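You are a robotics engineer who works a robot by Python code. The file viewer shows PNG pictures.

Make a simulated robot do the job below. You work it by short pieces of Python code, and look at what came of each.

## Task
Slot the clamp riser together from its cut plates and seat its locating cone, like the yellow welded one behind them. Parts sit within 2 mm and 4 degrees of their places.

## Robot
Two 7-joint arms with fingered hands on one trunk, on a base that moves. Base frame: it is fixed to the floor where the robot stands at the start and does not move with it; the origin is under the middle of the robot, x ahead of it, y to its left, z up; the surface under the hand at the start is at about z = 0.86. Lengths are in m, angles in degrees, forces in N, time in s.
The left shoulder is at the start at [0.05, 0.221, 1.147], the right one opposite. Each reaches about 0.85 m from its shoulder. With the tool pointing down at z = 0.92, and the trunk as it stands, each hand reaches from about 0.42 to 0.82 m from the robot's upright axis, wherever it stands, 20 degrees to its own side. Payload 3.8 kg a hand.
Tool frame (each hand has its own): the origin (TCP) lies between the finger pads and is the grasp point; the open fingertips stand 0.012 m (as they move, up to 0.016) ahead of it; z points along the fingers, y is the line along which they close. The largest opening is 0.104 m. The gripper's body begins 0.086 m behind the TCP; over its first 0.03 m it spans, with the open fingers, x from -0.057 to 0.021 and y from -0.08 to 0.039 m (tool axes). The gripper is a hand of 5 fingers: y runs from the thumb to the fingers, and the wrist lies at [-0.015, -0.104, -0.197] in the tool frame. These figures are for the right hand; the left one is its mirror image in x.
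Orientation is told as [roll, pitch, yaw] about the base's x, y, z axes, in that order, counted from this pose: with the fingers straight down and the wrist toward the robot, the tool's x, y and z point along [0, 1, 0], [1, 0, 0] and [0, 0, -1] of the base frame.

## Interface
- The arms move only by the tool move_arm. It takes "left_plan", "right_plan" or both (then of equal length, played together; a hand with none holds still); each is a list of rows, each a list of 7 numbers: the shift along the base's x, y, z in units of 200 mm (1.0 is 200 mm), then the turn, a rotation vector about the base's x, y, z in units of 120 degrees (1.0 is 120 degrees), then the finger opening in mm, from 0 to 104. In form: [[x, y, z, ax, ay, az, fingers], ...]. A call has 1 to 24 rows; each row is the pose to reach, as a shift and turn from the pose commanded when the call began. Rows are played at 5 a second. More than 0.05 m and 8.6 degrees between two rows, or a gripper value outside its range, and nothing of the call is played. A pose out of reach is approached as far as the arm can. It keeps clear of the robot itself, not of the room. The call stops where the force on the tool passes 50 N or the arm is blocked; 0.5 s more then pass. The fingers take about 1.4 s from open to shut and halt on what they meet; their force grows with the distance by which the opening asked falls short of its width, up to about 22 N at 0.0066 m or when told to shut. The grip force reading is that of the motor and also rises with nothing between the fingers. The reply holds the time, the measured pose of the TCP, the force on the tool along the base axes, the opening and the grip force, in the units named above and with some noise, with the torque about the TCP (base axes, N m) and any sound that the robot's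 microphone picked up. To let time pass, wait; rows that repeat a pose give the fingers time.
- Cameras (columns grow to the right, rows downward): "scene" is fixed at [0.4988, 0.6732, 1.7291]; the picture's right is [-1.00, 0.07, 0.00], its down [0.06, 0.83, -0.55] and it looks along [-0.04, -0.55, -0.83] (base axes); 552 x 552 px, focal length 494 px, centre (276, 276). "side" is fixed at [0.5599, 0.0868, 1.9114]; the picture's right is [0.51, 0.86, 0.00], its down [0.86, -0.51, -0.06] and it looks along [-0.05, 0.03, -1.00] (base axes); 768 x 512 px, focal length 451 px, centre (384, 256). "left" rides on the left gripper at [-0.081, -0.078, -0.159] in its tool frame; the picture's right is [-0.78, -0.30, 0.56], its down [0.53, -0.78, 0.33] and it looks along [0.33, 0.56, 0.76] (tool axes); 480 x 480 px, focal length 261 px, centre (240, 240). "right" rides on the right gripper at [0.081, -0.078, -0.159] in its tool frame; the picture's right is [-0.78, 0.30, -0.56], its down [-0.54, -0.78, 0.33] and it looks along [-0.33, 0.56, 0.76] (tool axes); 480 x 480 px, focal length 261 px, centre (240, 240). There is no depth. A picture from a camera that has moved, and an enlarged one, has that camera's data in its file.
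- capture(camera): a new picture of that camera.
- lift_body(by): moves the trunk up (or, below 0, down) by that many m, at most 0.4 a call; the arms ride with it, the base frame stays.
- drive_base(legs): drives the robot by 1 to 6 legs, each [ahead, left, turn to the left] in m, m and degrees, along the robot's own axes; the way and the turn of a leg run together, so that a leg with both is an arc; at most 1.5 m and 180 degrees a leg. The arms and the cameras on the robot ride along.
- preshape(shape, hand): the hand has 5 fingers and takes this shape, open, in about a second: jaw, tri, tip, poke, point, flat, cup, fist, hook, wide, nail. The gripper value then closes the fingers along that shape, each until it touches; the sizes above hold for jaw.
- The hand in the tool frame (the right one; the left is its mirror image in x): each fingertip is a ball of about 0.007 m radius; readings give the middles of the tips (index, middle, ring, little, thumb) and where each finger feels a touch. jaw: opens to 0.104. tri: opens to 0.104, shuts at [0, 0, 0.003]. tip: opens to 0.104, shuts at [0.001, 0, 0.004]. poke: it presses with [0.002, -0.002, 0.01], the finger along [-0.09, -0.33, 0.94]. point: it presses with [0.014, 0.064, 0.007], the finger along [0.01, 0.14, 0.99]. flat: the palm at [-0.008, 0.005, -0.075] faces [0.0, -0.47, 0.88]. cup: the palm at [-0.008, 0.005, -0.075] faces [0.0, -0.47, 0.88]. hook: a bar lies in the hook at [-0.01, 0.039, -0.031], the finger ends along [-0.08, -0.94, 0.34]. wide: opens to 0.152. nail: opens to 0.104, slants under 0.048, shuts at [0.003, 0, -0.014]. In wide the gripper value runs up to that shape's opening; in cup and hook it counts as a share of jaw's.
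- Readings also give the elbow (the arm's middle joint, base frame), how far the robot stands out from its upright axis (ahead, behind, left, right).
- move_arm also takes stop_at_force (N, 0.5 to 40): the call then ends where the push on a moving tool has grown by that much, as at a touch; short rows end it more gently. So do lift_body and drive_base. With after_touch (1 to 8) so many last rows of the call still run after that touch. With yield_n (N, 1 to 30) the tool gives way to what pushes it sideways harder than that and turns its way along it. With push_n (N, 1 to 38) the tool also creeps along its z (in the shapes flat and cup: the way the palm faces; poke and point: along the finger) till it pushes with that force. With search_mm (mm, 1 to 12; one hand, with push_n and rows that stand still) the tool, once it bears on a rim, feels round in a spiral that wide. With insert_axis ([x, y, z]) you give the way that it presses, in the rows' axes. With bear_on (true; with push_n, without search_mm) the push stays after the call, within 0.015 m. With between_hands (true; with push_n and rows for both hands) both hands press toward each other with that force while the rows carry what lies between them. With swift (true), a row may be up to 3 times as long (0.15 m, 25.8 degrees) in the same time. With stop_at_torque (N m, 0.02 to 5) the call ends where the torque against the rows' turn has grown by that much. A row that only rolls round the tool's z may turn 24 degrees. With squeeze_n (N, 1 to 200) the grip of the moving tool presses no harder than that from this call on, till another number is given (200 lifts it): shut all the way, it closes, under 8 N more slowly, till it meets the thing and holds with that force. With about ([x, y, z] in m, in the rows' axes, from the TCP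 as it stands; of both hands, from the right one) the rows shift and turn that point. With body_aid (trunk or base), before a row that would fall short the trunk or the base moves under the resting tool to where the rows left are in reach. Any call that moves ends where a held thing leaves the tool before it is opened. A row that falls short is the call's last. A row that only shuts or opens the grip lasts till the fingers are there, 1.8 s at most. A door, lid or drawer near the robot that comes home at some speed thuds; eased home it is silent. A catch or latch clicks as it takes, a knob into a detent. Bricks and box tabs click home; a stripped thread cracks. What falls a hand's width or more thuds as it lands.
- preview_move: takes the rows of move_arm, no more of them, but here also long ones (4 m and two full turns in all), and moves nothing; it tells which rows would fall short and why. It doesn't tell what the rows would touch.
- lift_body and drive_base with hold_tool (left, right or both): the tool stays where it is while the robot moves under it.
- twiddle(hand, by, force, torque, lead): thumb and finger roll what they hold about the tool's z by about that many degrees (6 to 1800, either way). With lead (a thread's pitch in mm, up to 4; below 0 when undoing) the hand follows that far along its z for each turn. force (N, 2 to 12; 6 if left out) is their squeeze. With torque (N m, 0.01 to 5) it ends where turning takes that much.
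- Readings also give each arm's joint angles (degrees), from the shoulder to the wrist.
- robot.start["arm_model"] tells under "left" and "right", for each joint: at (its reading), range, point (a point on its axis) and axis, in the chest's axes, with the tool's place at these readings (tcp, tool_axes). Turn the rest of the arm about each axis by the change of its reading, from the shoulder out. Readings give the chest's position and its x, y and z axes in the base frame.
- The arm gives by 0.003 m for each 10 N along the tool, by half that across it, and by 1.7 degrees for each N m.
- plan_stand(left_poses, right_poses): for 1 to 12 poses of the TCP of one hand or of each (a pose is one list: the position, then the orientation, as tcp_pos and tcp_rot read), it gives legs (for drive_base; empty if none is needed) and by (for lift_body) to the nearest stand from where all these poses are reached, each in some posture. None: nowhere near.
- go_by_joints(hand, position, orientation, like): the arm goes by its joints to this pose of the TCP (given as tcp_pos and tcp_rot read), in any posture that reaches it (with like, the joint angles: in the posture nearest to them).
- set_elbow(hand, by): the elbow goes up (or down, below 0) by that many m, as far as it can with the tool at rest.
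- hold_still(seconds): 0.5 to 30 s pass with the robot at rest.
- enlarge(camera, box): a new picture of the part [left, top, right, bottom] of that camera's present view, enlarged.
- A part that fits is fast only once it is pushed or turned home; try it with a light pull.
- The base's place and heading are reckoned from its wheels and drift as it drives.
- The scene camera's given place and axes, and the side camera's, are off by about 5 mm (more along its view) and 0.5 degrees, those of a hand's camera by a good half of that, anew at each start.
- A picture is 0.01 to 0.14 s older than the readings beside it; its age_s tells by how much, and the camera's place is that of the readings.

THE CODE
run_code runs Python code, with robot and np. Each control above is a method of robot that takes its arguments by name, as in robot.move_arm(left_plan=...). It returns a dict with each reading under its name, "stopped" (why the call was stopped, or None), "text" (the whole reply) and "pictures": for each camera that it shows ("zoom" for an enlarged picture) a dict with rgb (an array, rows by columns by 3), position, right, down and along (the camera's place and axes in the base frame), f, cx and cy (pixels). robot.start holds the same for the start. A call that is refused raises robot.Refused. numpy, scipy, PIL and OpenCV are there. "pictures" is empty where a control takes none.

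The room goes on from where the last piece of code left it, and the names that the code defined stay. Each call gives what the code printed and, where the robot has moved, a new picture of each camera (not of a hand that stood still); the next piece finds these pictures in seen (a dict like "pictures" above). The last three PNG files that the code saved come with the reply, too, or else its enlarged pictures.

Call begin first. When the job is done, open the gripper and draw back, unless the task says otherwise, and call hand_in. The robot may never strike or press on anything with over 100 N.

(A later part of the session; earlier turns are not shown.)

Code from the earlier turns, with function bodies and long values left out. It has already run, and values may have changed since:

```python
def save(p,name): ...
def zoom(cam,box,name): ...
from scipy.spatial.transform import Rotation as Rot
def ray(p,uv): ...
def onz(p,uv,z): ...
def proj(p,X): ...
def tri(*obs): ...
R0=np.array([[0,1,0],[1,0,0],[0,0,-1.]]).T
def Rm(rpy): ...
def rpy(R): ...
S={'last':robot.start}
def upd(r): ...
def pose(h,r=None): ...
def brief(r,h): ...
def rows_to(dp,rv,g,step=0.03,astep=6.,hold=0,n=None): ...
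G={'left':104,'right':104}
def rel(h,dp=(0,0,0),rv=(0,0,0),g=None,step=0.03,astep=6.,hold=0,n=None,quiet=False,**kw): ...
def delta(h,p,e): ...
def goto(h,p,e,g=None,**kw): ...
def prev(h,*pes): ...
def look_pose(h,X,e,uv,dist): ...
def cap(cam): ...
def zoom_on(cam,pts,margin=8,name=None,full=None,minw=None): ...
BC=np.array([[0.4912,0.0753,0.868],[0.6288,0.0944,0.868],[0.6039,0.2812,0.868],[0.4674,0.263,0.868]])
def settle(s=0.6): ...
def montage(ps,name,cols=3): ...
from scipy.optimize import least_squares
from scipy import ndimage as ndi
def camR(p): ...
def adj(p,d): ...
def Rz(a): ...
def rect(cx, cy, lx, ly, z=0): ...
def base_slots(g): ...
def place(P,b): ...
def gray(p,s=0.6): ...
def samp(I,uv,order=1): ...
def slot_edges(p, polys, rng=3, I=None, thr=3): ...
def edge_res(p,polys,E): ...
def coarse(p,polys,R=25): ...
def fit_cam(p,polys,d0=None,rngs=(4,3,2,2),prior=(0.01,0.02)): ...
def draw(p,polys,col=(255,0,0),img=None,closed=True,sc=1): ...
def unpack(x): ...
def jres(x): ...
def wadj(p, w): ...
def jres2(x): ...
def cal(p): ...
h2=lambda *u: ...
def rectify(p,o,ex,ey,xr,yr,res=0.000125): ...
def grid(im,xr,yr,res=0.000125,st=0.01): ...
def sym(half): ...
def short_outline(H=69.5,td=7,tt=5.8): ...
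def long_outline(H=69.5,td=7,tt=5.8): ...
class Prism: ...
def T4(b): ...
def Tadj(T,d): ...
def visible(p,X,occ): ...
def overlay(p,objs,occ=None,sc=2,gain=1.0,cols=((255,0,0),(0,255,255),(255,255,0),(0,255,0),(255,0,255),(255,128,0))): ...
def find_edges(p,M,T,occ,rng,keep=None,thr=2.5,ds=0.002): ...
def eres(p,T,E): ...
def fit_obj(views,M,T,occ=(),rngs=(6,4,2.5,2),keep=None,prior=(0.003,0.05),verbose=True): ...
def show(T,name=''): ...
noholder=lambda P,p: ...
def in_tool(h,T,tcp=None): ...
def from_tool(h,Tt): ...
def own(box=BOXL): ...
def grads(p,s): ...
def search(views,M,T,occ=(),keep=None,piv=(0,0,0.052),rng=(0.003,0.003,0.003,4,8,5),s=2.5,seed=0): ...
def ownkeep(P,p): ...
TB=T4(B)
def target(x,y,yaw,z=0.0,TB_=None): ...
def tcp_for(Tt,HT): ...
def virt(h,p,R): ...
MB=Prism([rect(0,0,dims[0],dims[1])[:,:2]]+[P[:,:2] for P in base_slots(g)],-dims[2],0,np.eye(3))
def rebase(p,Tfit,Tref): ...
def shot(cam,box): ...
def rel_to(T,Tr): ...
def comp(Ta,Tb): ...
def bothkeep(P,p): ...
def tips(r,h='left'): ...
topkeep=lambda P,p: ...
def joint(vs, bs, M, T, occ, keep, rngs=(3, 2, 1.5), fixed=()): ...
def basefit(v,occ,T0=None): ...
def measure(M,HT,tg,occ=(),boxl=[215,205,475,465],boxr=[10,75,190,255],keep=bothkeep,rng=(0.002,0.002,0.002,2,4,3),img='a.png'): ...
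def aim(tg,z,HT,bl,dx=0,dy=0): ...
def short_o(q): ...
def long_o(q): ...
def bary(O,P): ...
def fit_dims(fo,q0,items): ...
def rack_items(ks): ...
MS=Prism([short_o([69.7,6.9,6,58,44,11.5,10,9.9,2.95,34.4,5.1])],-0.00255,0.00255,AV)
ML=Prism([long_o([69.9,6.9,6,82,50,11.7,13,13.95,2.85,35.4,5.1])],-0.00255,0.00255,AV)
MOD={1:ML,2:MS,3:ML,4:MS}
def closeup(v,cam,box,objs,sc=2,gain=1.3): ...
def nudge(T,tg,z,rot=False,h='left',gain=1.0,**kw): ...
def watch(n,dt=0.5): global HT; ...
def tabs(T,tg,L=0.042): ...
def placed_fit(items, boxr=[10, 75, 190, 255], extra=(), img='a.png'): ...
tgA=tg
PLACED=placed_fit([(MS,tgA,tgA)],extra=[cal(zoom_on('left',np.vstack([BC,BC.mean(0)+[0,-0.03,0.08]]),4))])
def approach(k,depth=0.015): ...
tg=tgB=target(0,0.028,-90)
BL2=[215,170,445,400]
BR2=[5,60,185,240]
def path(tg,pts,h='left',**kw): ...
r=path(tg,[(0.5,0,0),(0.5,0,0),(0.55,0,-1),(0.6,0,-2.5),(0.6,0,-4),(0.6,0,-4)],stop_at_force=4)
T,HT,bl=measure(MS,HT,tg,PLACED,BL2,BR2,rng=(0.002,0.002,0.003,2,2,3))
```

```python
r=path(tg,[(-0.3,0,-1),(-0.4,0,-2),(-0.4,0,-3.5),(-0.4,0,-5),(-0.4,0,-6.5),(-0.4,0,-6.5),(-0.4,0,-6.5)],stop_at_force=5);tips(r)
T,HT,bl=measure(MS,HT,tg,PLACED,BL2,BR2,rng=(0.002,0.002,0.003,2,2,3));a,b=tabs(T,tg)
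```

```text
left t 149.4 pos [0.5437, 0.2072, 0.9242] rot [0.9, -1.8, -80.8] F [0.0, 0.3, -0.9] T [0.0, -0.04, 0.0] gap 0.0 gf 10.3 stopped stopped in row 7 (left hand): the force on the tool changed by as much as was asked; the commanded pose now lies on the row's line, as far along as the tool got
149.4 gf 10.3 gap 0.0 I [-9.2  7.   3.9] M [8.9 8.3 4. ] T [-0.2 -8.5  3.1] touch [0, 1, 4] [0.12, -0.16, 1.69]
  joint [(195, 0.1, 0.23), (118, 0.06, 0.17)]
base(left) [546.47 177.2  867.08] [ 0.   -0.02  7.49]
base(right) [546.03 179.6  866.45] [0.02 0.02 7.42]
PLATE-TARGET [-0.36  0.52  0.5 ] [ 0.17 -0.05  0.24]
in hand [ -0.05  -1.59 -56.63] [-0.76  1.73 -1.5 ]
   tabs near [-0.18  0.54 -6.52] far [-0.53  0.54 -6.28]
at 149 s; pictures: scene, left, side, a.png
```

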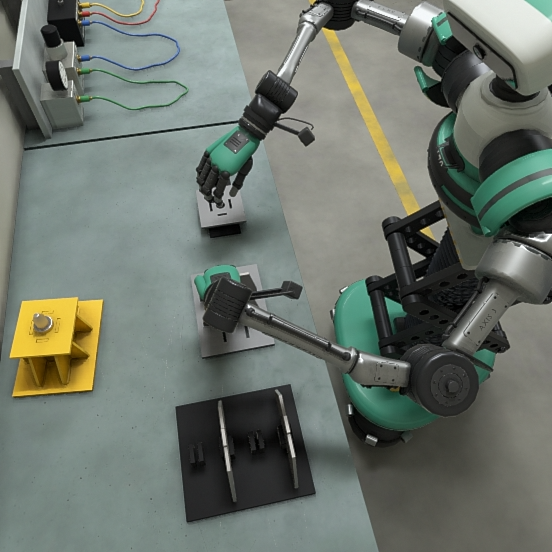

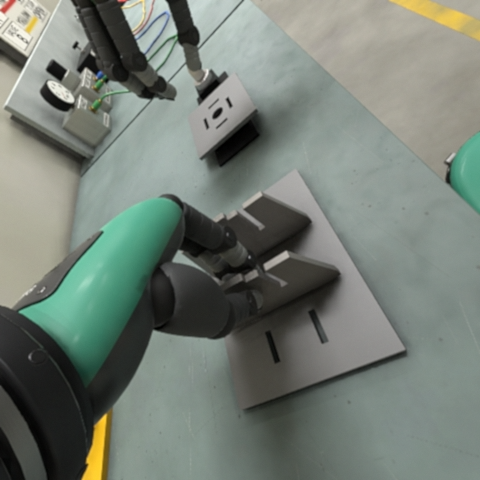

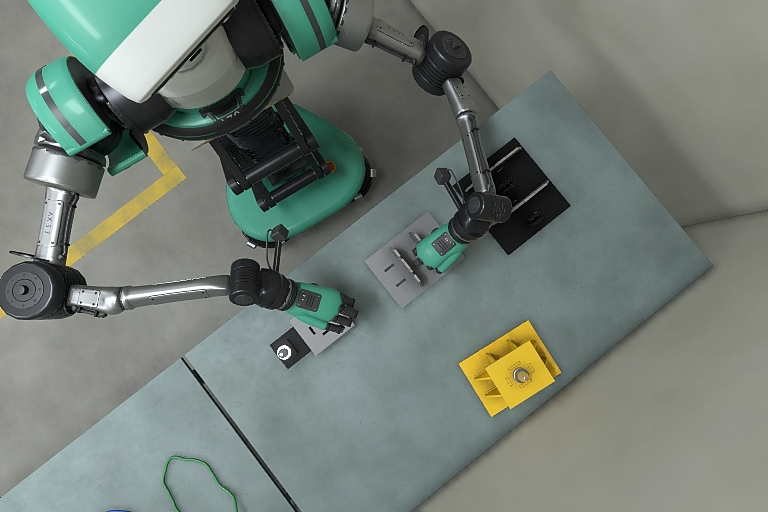

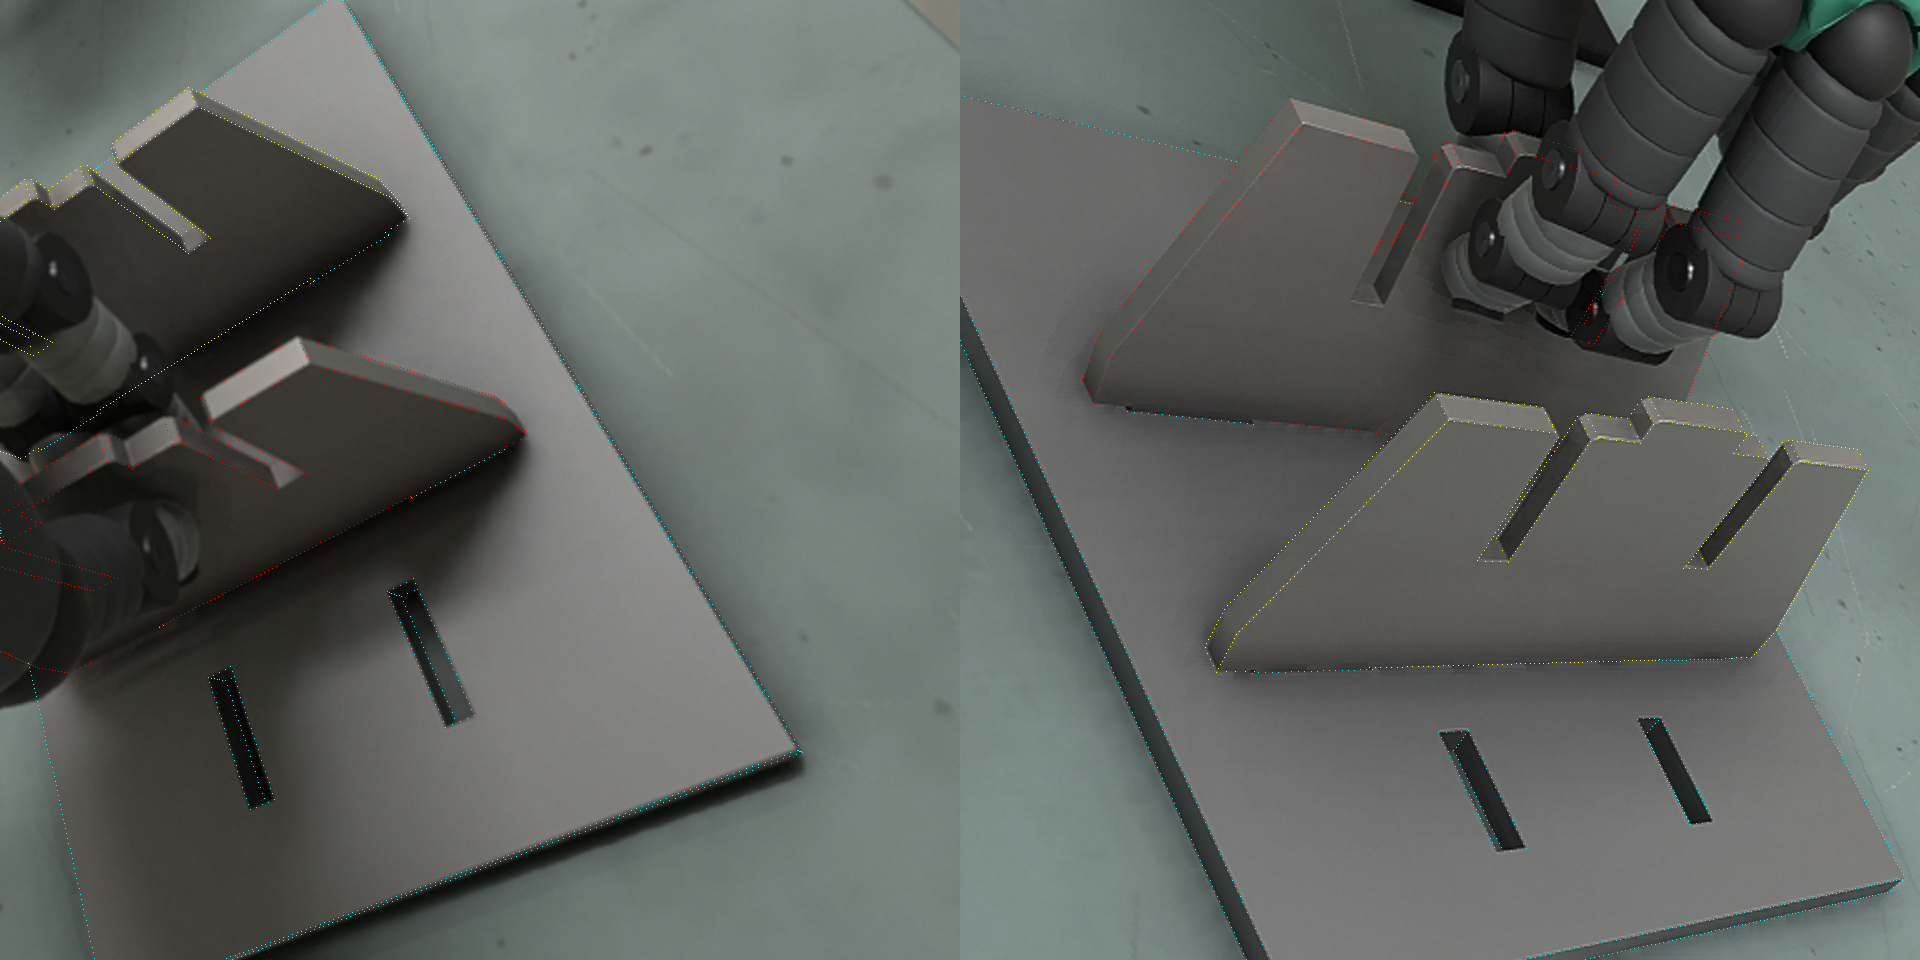

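```python
r=rel('left',g=12,hold=1);r=rel('left',g=22,hold=1);tips(r)
r=rel('left',[0,0,0.045],step=0.007,stop_at_force=5)
r=rel('left',[0.02,0.02,0.04],step=0.02,hold=1)
settle(0.5)
PLACED=placed_fit([(MS,PLACED[0][1],tgA),(MS,T,tgB)],boxr=BR2,extra=[cal(zoom_on('left',np.vstack([BC,BC.mean(0)+[0,-0.03,0.08]]),4))])
```

```text
left t 151.2 pos [0.5439, 0.2072, 0.9238] rot [0.9, -1.8, -80.8] F [0.2, -0.5, 0.6] T [0.02, 0.0, -0.06] gap 0.0108 gf 0.0 stopped None
left t 151.9 pos [0.5439, 0.2072, 0.9238] rot [0.9, -1.8, -80.8] F [-0.2, -0.4, 0.7] T [0.03, 0.0, 0.01] gap 0.0227 gf 0.1 stopped None
151.9 gf 0.1 gap 0.0227 I [-8.7 17.9  3.3] M [ 8.6 17.9  4.1] T [  0.1 -19.7   2.8] touch [] [-0.02, 0.01, 0.14]
left t 154.6 pos [0.5429, 0.2086, 0.9661] rot [0.9, -1.8, -80.8] F [0.2, -0.3, -0.5] T [0.02, -0.02, 0.02] gap 0.0227 gf 0.1 stopped None
left t 155.6 pos [0.5646, 0.2278, 1.007] rot [0.8, -1.8, -80.8] F [0.0, -0.5, -0.4] T [-0.01, 0.0, 0.01] gap 0.0227 gf 0.2 stopped None
  joint [(314, 0.1, 0.24), (307, 0.11, 0.34)]
placed 0 [ 0.28 -0.03  0.39] [-0.04  0.03 -0.04]
  joint [(280, 0.08, 0.21), (328, 0.1, 0.26)]
placed 1 [-0.22  0.4   0.41] [-0.02  0.03  0.07]
base [546.04 179.7  866.47] [0.02 0.02 7.44]
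base [546.21 179.1  866.35] [ 0.01 -0.    7.43]
at 156 s; pictures: scene, left, side, a.png
```

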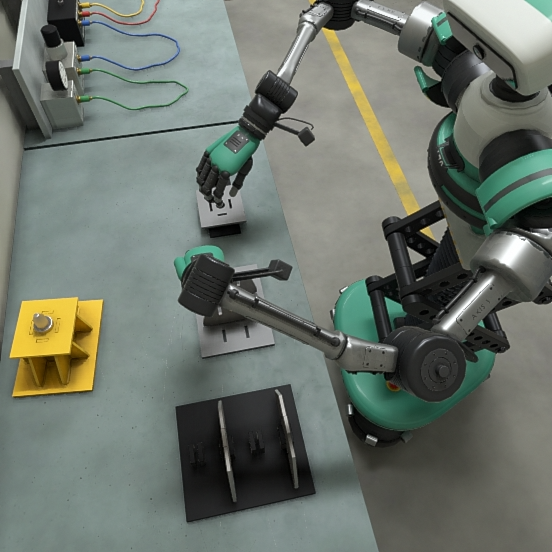

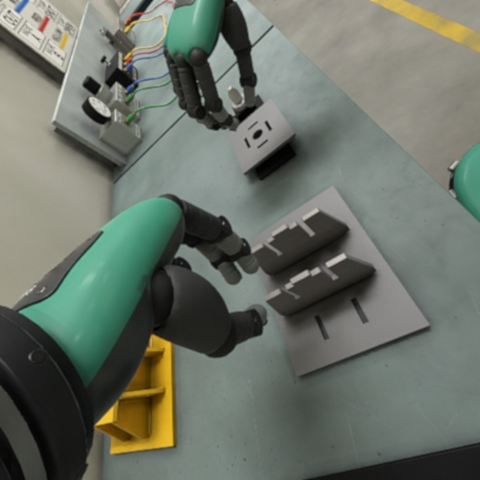

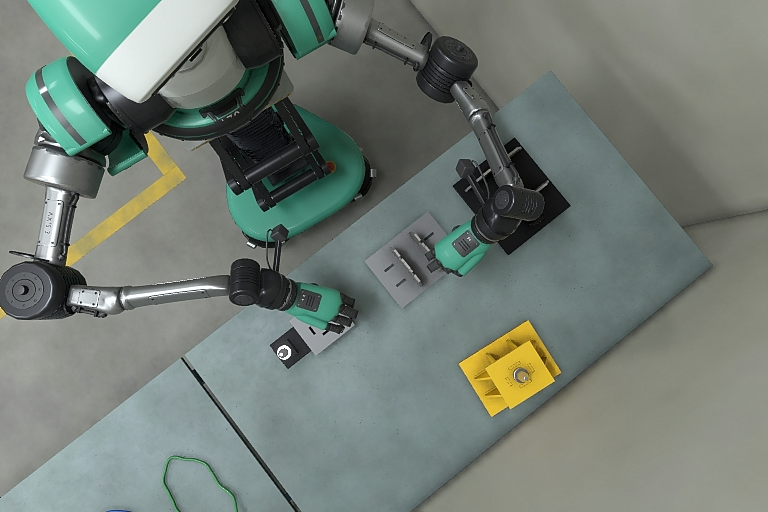

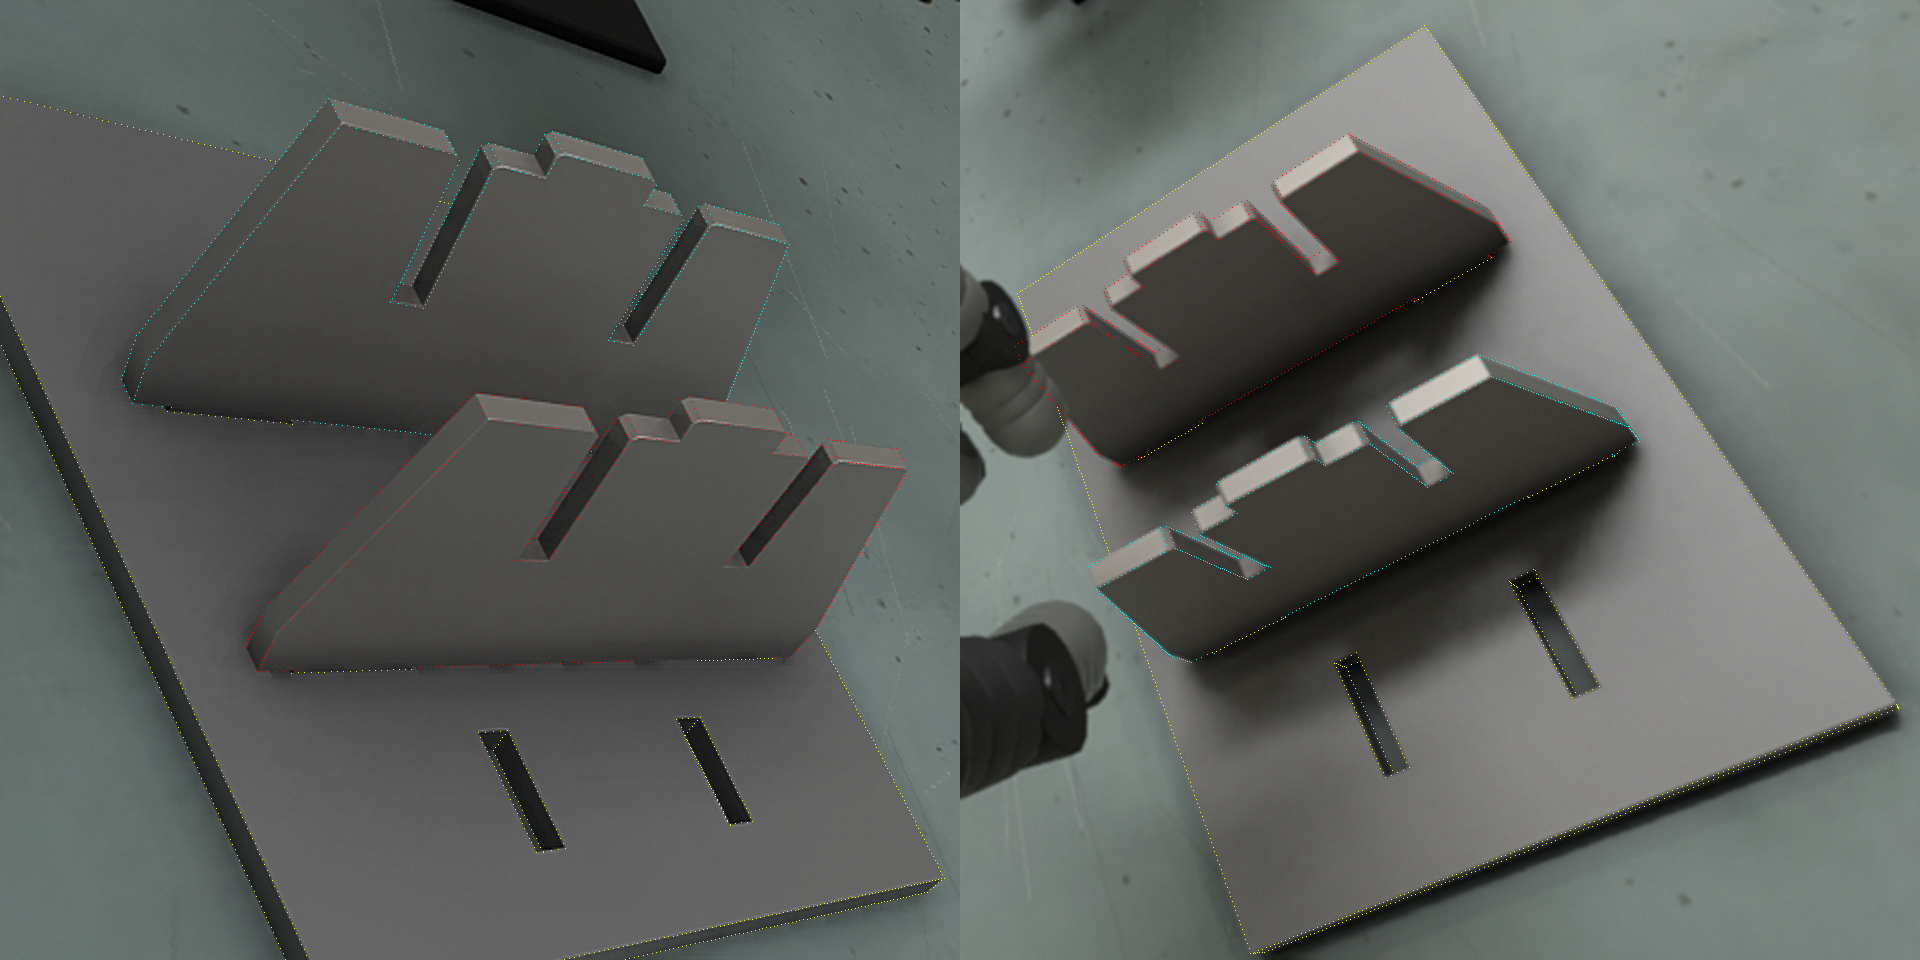

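```python
v=S['views'][1];p0,R0_=S['views'][0]['tcp']
for uv,xx in [((361,135),0.019),((345,180),0.023),((318,155),0.019),((263,120),-0.016),((297,84),-0.016)]:
    o,d=ray(v,uv);o=R0_.T@(o-p0);d=R0_.T@d;print(uv,(o+d*(xx-o[0])/d[0])*1000)
CUR=3
HT=approach(3,0.013)
```

```text
(361, 135) [ 19.      17.2226 -12.2358]
(345, 180) [23.     18.0926 10.8834]
(318, 155) [19.      3.9557 13.1954]
(263, 120) [-16.      11.9746  -5.9178]
(297, 84) [-16.      18.4519 -28.7252]
left t 160.1 pos [0.5583, 0.4567, 1.0013] rot [-0.2, -0.2, 7.3] F [-0.6, -0.9, 0.2] T [0.03, 0.02, -0.02] gap 0.0248 gf 0.1 stopped None
left t 161.5 pos [0.5578, 0.4567, 0.9639] rot [0.2, 0.2, 7.1] F [-0.4, 0.6, -0.3] T [0.04, 0.01, -0.03] gap 0.0248 gf 0.0 stopped None
left t 163.6 pos [0.562, 0.4554, 0.9263] rot [0.3, 0.2, 7.1] F [1.0, 0.2, 0.6] T [0.0, 0.0, 0.01] gap 0.0248 gf 0.1 stopped None
  fit [(194, 0.08)]
 [558.52 454.06 871.87] [-0.22 -0.05  7.21]
rel tool [ -3.42  -0.99 -54.74] [-0.42 -0.25  0.11]
at 164 s; pictures: scene, left, side, a.png
```

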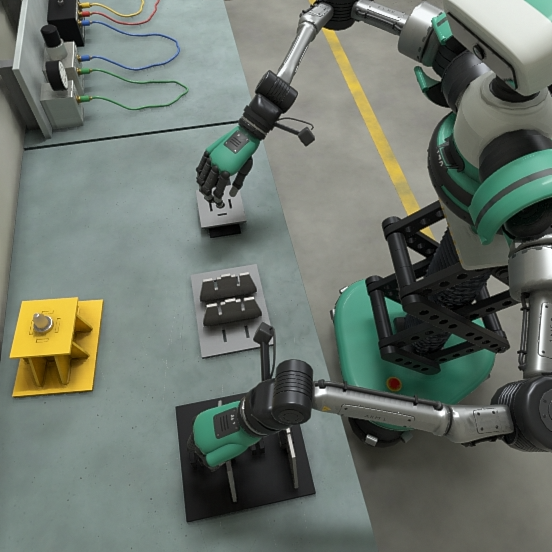

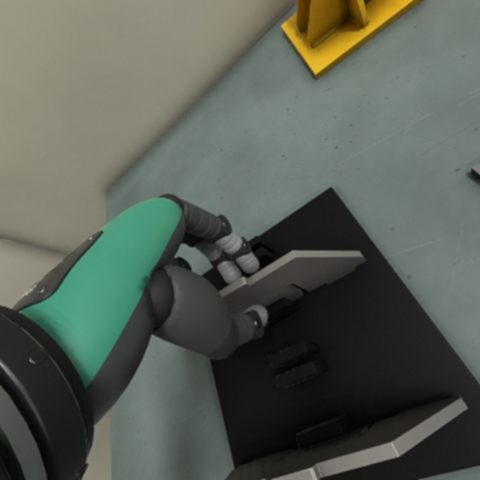

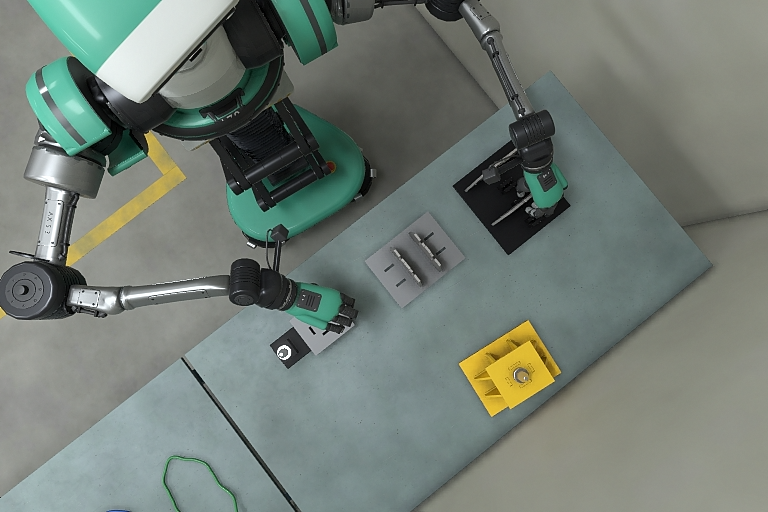

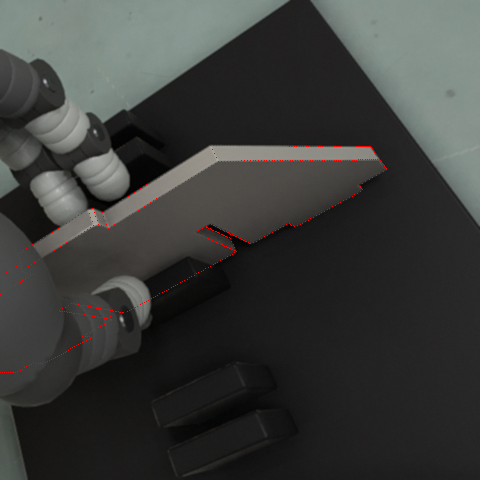

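```python
r=rel('left',[-0.0022,-0.0005,0.001],n=2,hold=1)
r=rel('left',g=10,hold=0)
r=rel('left',g=0,hold=4,squeeze_n=11);tips(r)
r=settle(1.0);tips(r)
r=rel('left',[0,0,0.012],step=0.003,hold=2,stop_at_force=12);tips(r)
HT=(HT[0],np.array([-0.0005,-0.0005,0.056]))
def ownkeepL(P,p): return (P[:,1]<-0.016)|((P[:,2]<0.001)&(P[:,1]<0.04))|((P[:,2]>0.069)&(P[:,1]<0.005))
def watch(n,dt=0.5,img='a.png'):
    global HT
    for i in range(n):
        r=settle(dt);tips(r)
        v=own([220,200,385,365]);T=search([v],MOD[CUR],from_tool('left',HT),keep=ownkeepL,rng=(0.003,0.003,0.003,2,3,5));T=fit_obj([v],MOD[CUR],T,keep=ownkeepL,rngs=(3,2),verbose=False)
        HT=in_tool('left',T);show((R0@HT[0],R0@HT[1]),'      in hand')
    montage([overlay(v,[(MOD[CUR],T)],sc=1)],img,1)
watch(1)
r=rel('left',[0,0,0.022],step=0.004,hold=1,stop_at_force=8);tips(r)
watch(2)
```

```text
left t 164.8 pos [0.5603, 0.4544, 0.9287] rot [0.2, 0.2, 7.1] F [-0.5, -1.3, 0.1] T [0.0, 0.0, 0.01] gap 0.0248 gf 0.1 stopped None
left t 166.1 pos [0.5596, 0.4537, 0.9284] rot [0.2, 0.2, 7.1] F [-0.6, 0.1, -0.5] T [0.02, -0.03, 0.01] gap 0.0114 gf 0.1 stopped None
left t 167.7 pos [0.5597, 0.4537, 0.9281] rot [0.3, 0.2, 7.1] F [0.8, -0.3, -0.4] T [0.03, -0.01, -0.01] gap 0.0014 gf 11.2 stopped None
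167.7 gf 11.2 gap 0.0014 I [-9.1  5.7  4.3] M [9.  6.4 3.6] T [ 0.1 -8.8  3. ] touch [0, 1, 4] [0.3, -0.13, -0.27]
168.7 gf 11.1 gap 0.0016 I [-9.1  5.7  4.3] M [9.  6.4 3.6] T [ 0.1 -8.8  3. ] touch [0, 1, 4] [0.3, -0.06, -0.08]
left t 170.1 pos [0.5595, 0.4547, 0.942] rot [0.2, 0.2, 7.1] F [1.0, -0.3, -3.8] T [0.0, 0.02, 0.0] gap 0.0017 gf 11.2 stopped None
170.1 gf 11.2 gap 0.0017 I [-9.1  5.7  4.3] M [9.  6.4 3.6] T [ 0.1 -8.8  3. ] touch [0, 1, 4] [0.75, 0.01, -3.59]
170.6 gf 11.0 gap 0.0017 I [-9.1  5.7  4.3] M [9.  6.4 3.6] T [ 0.1 -8.8  3. ] touch [0, 1, 4] [0.68, 0.06, -3.85]
      in hand [ -0.69  -2.12 -56.34] [-3.15 -0.65  0.22]
left t 172.2 pos [0.5574, 0.4546, 0.9637] rot [0.2, 0.2, 7.1] F [0.7, -0.3, -3.7] T [-0.02, -0.02, -0.02] gap 0.0017 gf 10.8 stopped None
172.2 gf 10.8 gap 0.0017 I [-9.1  7.1  4.1] M [9.  6.4 3.6] T [-0.5 -9.4  2.6] touch [0, 1, 4] None
172.7 gf 11.2 gap 0.0017 I [-9.1  7.1  4.1] M [9.  6.4 3.6] T [-0.5 -9.4  2.6] touch [0, 1, 4] [-0.01, 0.24, -4.0]
      in hand [ -2.63  -1.02 -57.64] [-3.35  2.7   0.98]
173.2 gf 11.0 gap 0.0017 I [-9.1  7.1  4.1] M [9.  6.4 3.6] T [-0.5 -9.4  2.6] touch [0, 1, 4] [-0.29, -0.05, -4.09]
      in hand [ -2.66  -1.04 -57.79] [-3.38  2.76  0.96]
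at 173 s; pictures: scene, left, side, a.png
```

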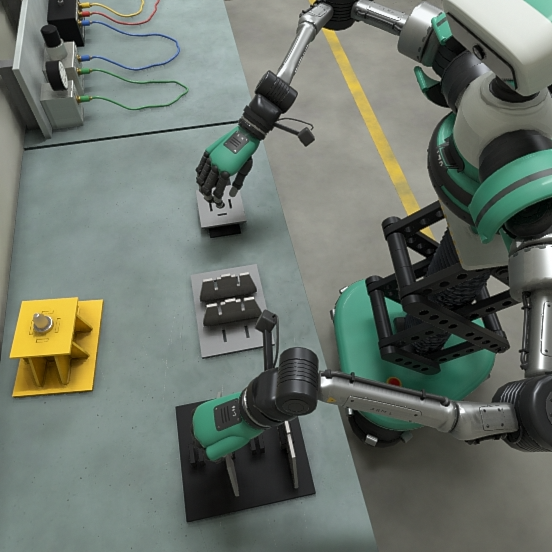

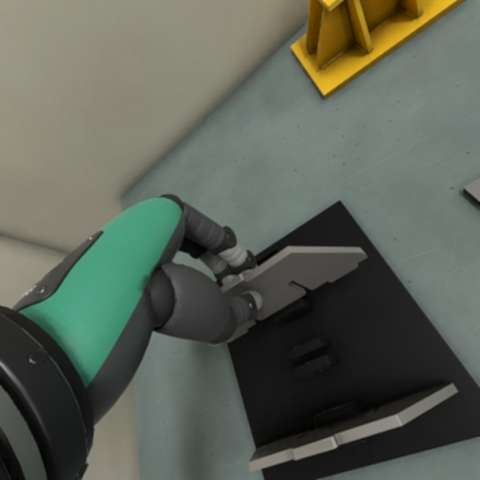

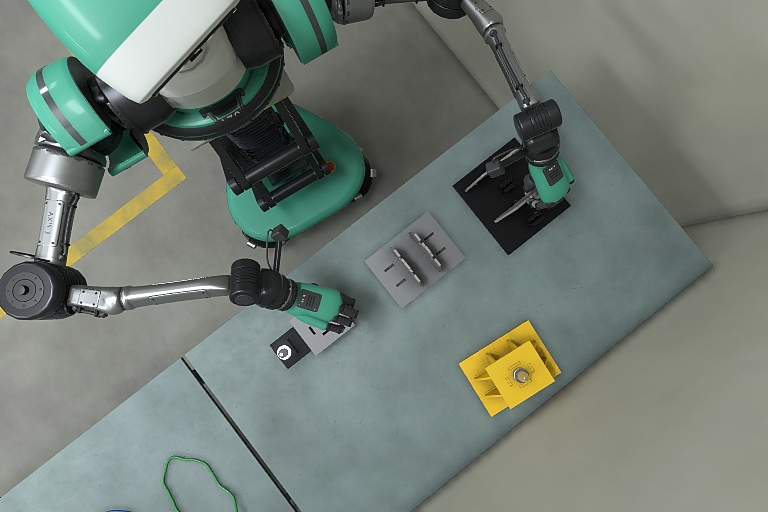

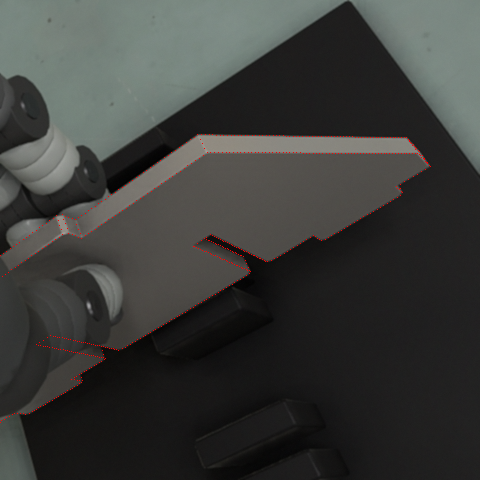

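```python
tg=tgC=target(0.022,0,0)
r=rel('left',[0,0,0.08],step=0.012)
p,R=aim(tg,0.115,HT,TB);print(p,rpy(R))
r=goto('left',p,R,step=0.018,astep=5,hold=0);tips(r)
p,R=aim(tg,0.088,HT,TB)
r=goto('left',p,R,step=0.008,hold=2);tips(r)
r=settle(0.5);tips(r)
```

```text
left t 175.1 pos [0.5595, 0.4549, 1.0424] rot [0.2, 0.2, 7.1] F [-0.7, -0.3, -4.2] T [0.0, 0.01, 0.03] gap 0.0017 gf 11.1 stopped None
[0.5687 0.1794 1.0388] [ 3.4281 -2.6992  6.3066]
left t 178.7 pos [0.5679, 0.1781, 1.0389] rot [3.5, -2.7, 6.4] F [1.4, 0.0, -3.6] T [0.01, -0.03, 0.0] gap 0.002 gf 10.7 stopped None
178.7 gf 10.7 gap 0.002 I [-8.5  8.5  4.5] M [9.  6.4 3.6] T [ 0.8 -8.   2. ] touch [0, 1, 4] None
left t 180.0 pos [0.5701, 0.1812, 1.011] rot [3.4, -2.8, 6.3] F [0.2, 0.2, -3.6] T [-0.05, 0.0, 0.0] gap 0.0014 gf 10.5 stopped None
180.0 gf 10.5 gap 0.0014 I [-8.5  7.7  2.9] M [9.  6.4 3.6] T [ 0.3 -9.   2. ] touch [0, 1, 4] [0.12, -0.4, -3.72]
180.5 gf 11.4 gap 0.0014 I [-8.5  7.7  2.9] M [9.  6.4 3.6] T [ 0.3 -9.   2. ] touch [0, 1, 4] [-0.04, -0.24, -4.24]
at 181 s; pictures: scene, left, side
```

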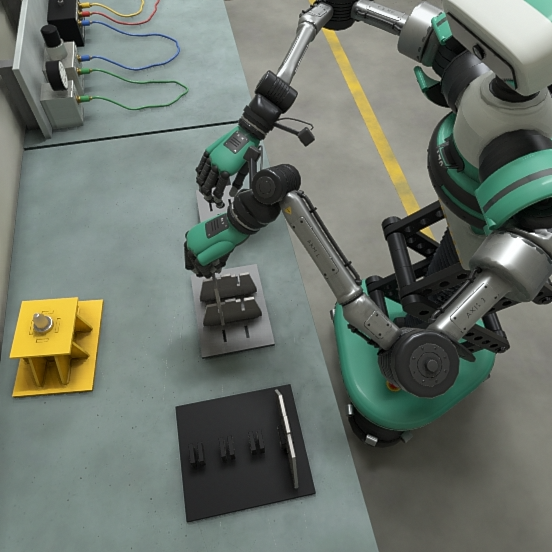

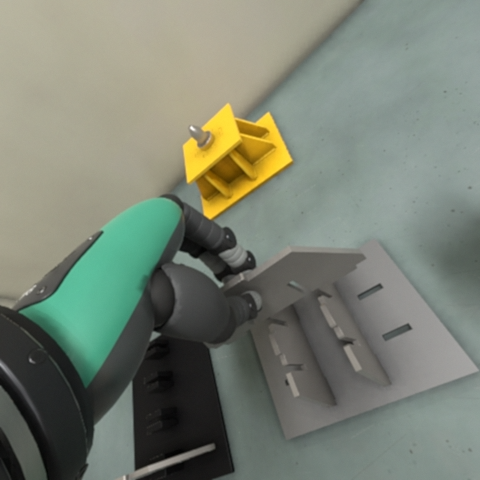

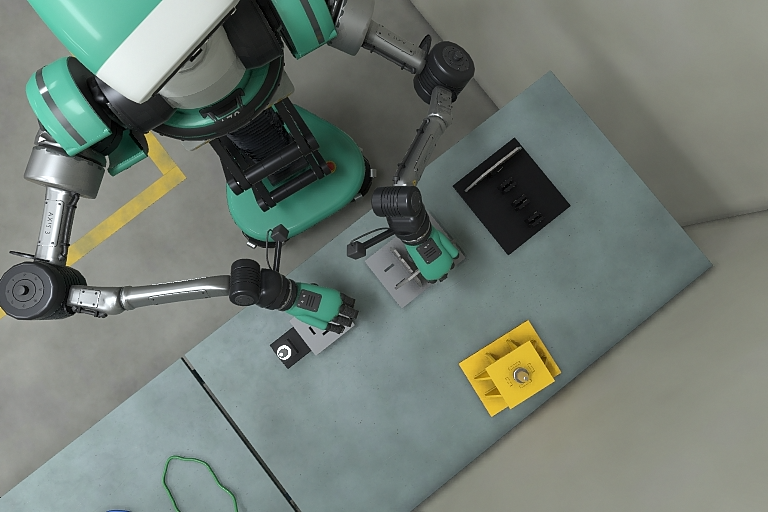

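```python
def rho(e): return np.sign(e)*0.5*np.sqrt(np.log1p((e/0.5)**2))
def joint2(vs,bs,M,T,refs,keep,rngs=(3,2,1.5),refkeep=None,tprior=0.1):
    n=len(vs);x=np.zeros(6+6*n)
    for i,b in enumerate(bs):
        R,t=rel_to(b,TB);x[6+6*i:12+6*i]=np.r_[t,0,0,Rot.from_matrix(R).as_rotvec()[2]]
    W=lambda x,i:rebase(vs[i],Tadj(TB,x[6+6*i:12+6*i]),TB)
    for v in vs:
        if '_I' not in v:v['_I']=[ndi.gaussian_filter(np.asarray(v['rgb'])[...,c].astype(float),0.7) for c in range(3)]
    I4=(np.eye(3),np.zeros(3));allr=[(MB,TB)]+list(refs)
    for rng in rngs:
        Tc=Tadj(T,x[:6]);Es=[]
        for i in range(n):
            v=W(x,i);Er=[]
            for j,(Mr,Tr) in enumerate(allr):
                E=find_edges(v,Mr,Tr,[(M,Tc)]+[o for k,o in enumerate(allr) if k!=j],rng,topkeep if j==0 else refkeep)
                E[:,:3]=E[:,:3]@Tr[0].T+Tr[1];Er.append(E)
            Es.append((np.vstack(Er),find_edges(v,M,Tc,allr,rng,keep)))
        def f(x):
            o=[x[:6]/np.r_[[0.005]*3,[tprior]*3]]
            for i in range(n):
                v=W(x,i);o+=[rho(eres(v,I4,Es[i][0])),rho(eres(v,Tadj(T,x[:6]),Es[i][1])),x[6+6*i:12+6*i]/np.r_[[0.002]*3,0.001,0.001,0.005]]
            return np.concatenate(o)
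        x=least_squares(f,x,x_scale=np.r_[[1e-3]*3,[1e-2]*3,[1e-3]*(6*n)],max_nfev=15).x
    T2=Tadj(T,x[:6]);ws=[W(x,i) for i in range(n)]
    print('  joint',[(len(E[1]),round(float(np.median(abs(eres(v,I4,E[0])))),2),round(float(np.median(abs(eres(v,T2,E[1])))),2) if len(E[1]) else None) for v,E in zip(ws,Es)])
    return T2,ws,[Tadj(TB,x[6+6*i:12+6*i]) for i in range(n)]
def keepL(P,p):
    if p['cam']=='left':return ownkeepL(P,p)
    if p['cam']=='scene':return (P[:,1]>0.045)|(P[:,2]<0.02)
    return (P[:,1]<-0.02)|(P[:,2]<0.036)
def measure2(M,HT,tg,refs,boxes,keep,rng=(0.002,0.002,0.002,2,3,3),img='a.png',h='left',piv=(0,0,0.052),T0=None,sc=2):
    Tp=from_tool(h,HT) if T0 is None else T0
    vs=[shot(c,b) for c,b in boxes]
    bs=[basefit(v,[(M,Tp)]+list(refs)) for v in vs]
    ws=[rebase(v,b,TB) for v,b in zip(vs,bs)]
    T=search(ws,M,comp(TB,rel_to(Tp,bs[0])) if T0 is None else T0,list(refs)+[(MB,TB)],keep=keep,rng=rng,piv=piv)
    T,ws,bs=joint2(vs,bs,M,T,refs,keep)
    for v,b in zip(vs,bs):show(b,'base(%s)'%v['cam'])
    show(rel_to(T,tg),'PART-TARGET')
    if img:montage([overlay(v,[(M,T),(MB,TB)]+list(refs),sc=sc) for v in ws],img,len(ws) if len(ws)<3 or sc==1 else 2)
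    HT2=in_tool(h,comp(bs[0],rel_to(T,TB)));show((R0@HT2[0],R0@HT2[1]),'in hand')
    S['views']=ws
    return T,HT2,bs[0]
BX=[('left',[225,210,470,455]),('right',[5,30,225,250]),('scene',[180,250,290,360])]
T,HT,bl=measure2(ML,HT,tg,PLACED,BX,keepL,rng=(0.003,0.003,0.003,3,4,5))
```

```text
joint [(207, 0.17, 0.16), (299, 0.2, 0.22), (167, 0.18, 0.31)]
base(left) [547.22 178.64 866.7 ] [-0.03 -0.04  7.35]
base(right) [546.03 179.73 866.45] [0.06 0.02 7.49]
base(scene) [546.72 179.58 867.02] [-0.02 -0.01  7.48]
PART-TARGET [-0.26  2.21 87.78] [1.08 1.27 0.88]
in hand [ -4.05  -0.74 -56.43] [-2.26  4.13  1.68]
at 181 s; pictures: none, as the robot has not moved
```

View /workdir/runs/start0/a.png

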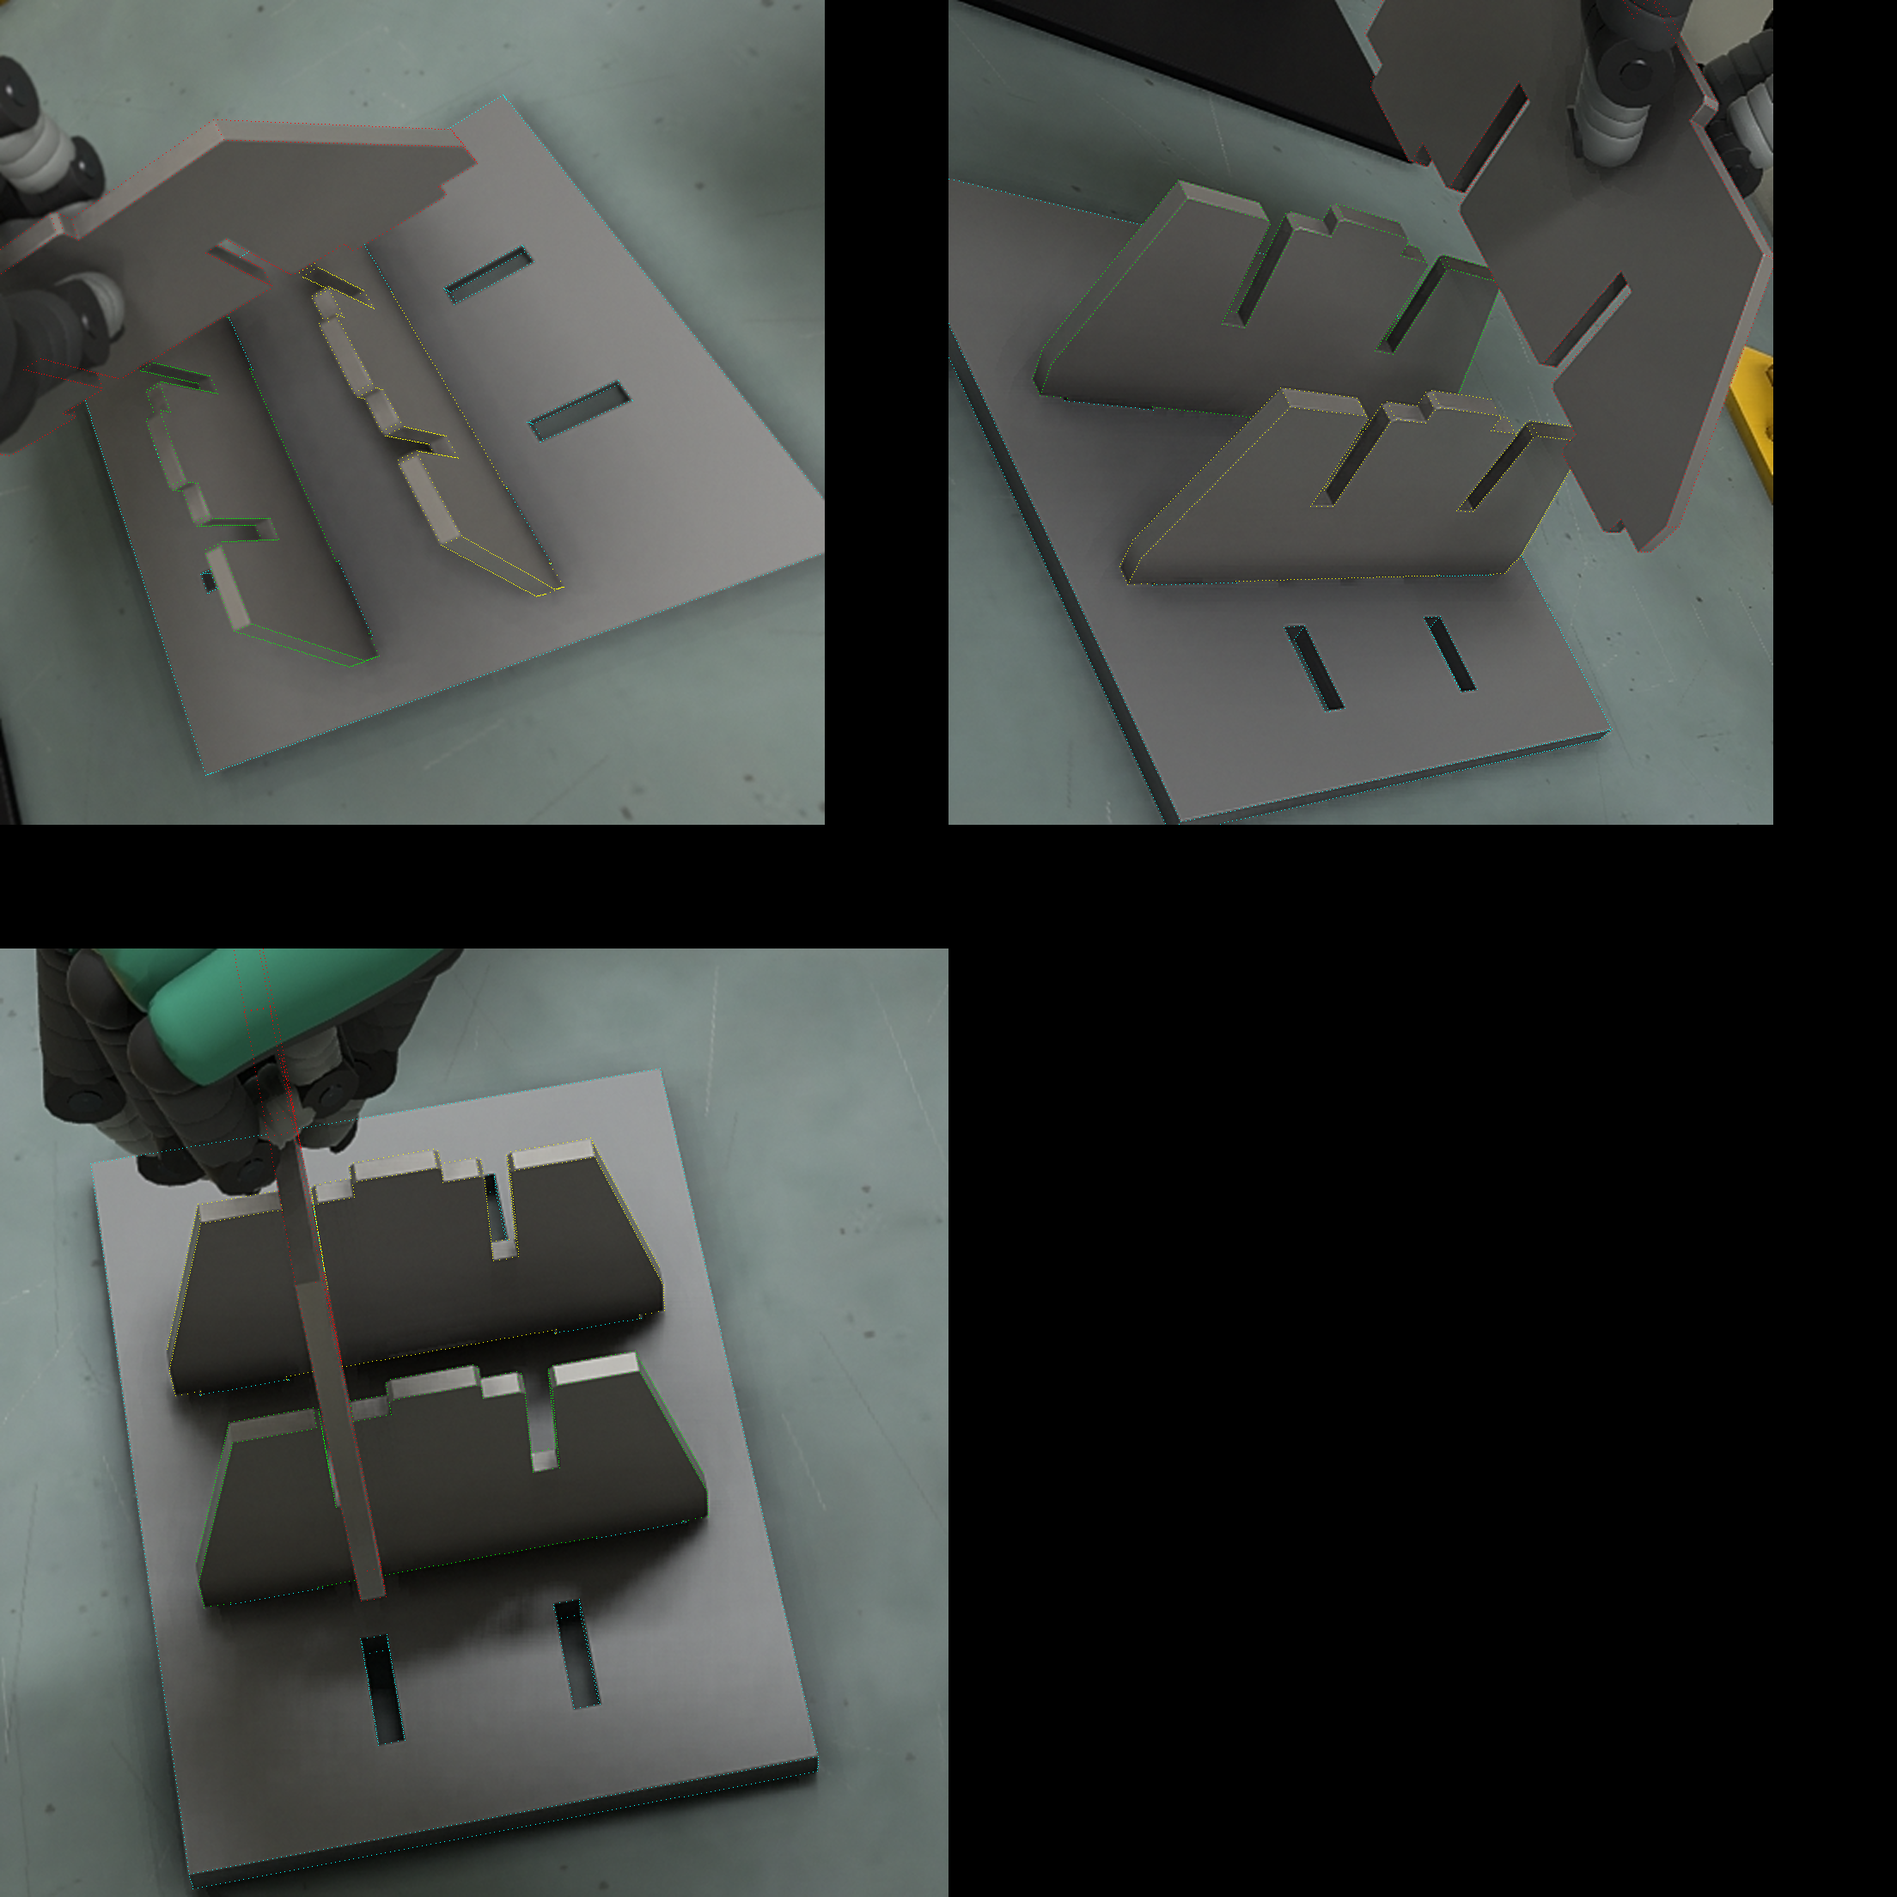

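```python
r=nudge(T,tg,0.0735,rot=True,n=5,hold=3);tips(r)
T,HT,bl=measure2(ML,HT,tg,PLACED,BX,keepL,sc=1)
```

```text
nudge [ -0.8871  -1.28   -14.2066] [-0.8945 -1.4011 -0.8638]
left t 182.2 pos [0.5695, 0.1784, 0.9988] rot [2.5, -4.2, 5.3] F [-0.3, 0.8, -4.1] T [0.03, 0.0, 0.01] gap 0.0015 gf 11.4 stopped None
182.2 gf 11.4 gap 0.0015 I [-9.7  5.1  4.4] M [7.8 7.7 3.8] T [ 0.3 -9.   2. ] touch [0, 1, 4] [0.21, -0.08, -3.66]
  joint [(206, 0.17, 0.17), (295, 0.19, 0.17), (164, 0.18, 0.16)]
base(left) [545.35 177.77 867.21] [-0.01  0.01  7.49]
base(right) [546.06 179.72 866.46] [0.06 0.01 7.46]
base(scene) [546.71 179.63 867.08] [-0.02 -0.01  7.47]
PART-TARGET [-1.4  -1.41 74.59] [-0.4   0.05 -2.33]
in hand [ -7.62  -1.47 -56.59] [-2.93  4.25 -0.32]
at 182 s; pictures: scene, left, side, a.png
```

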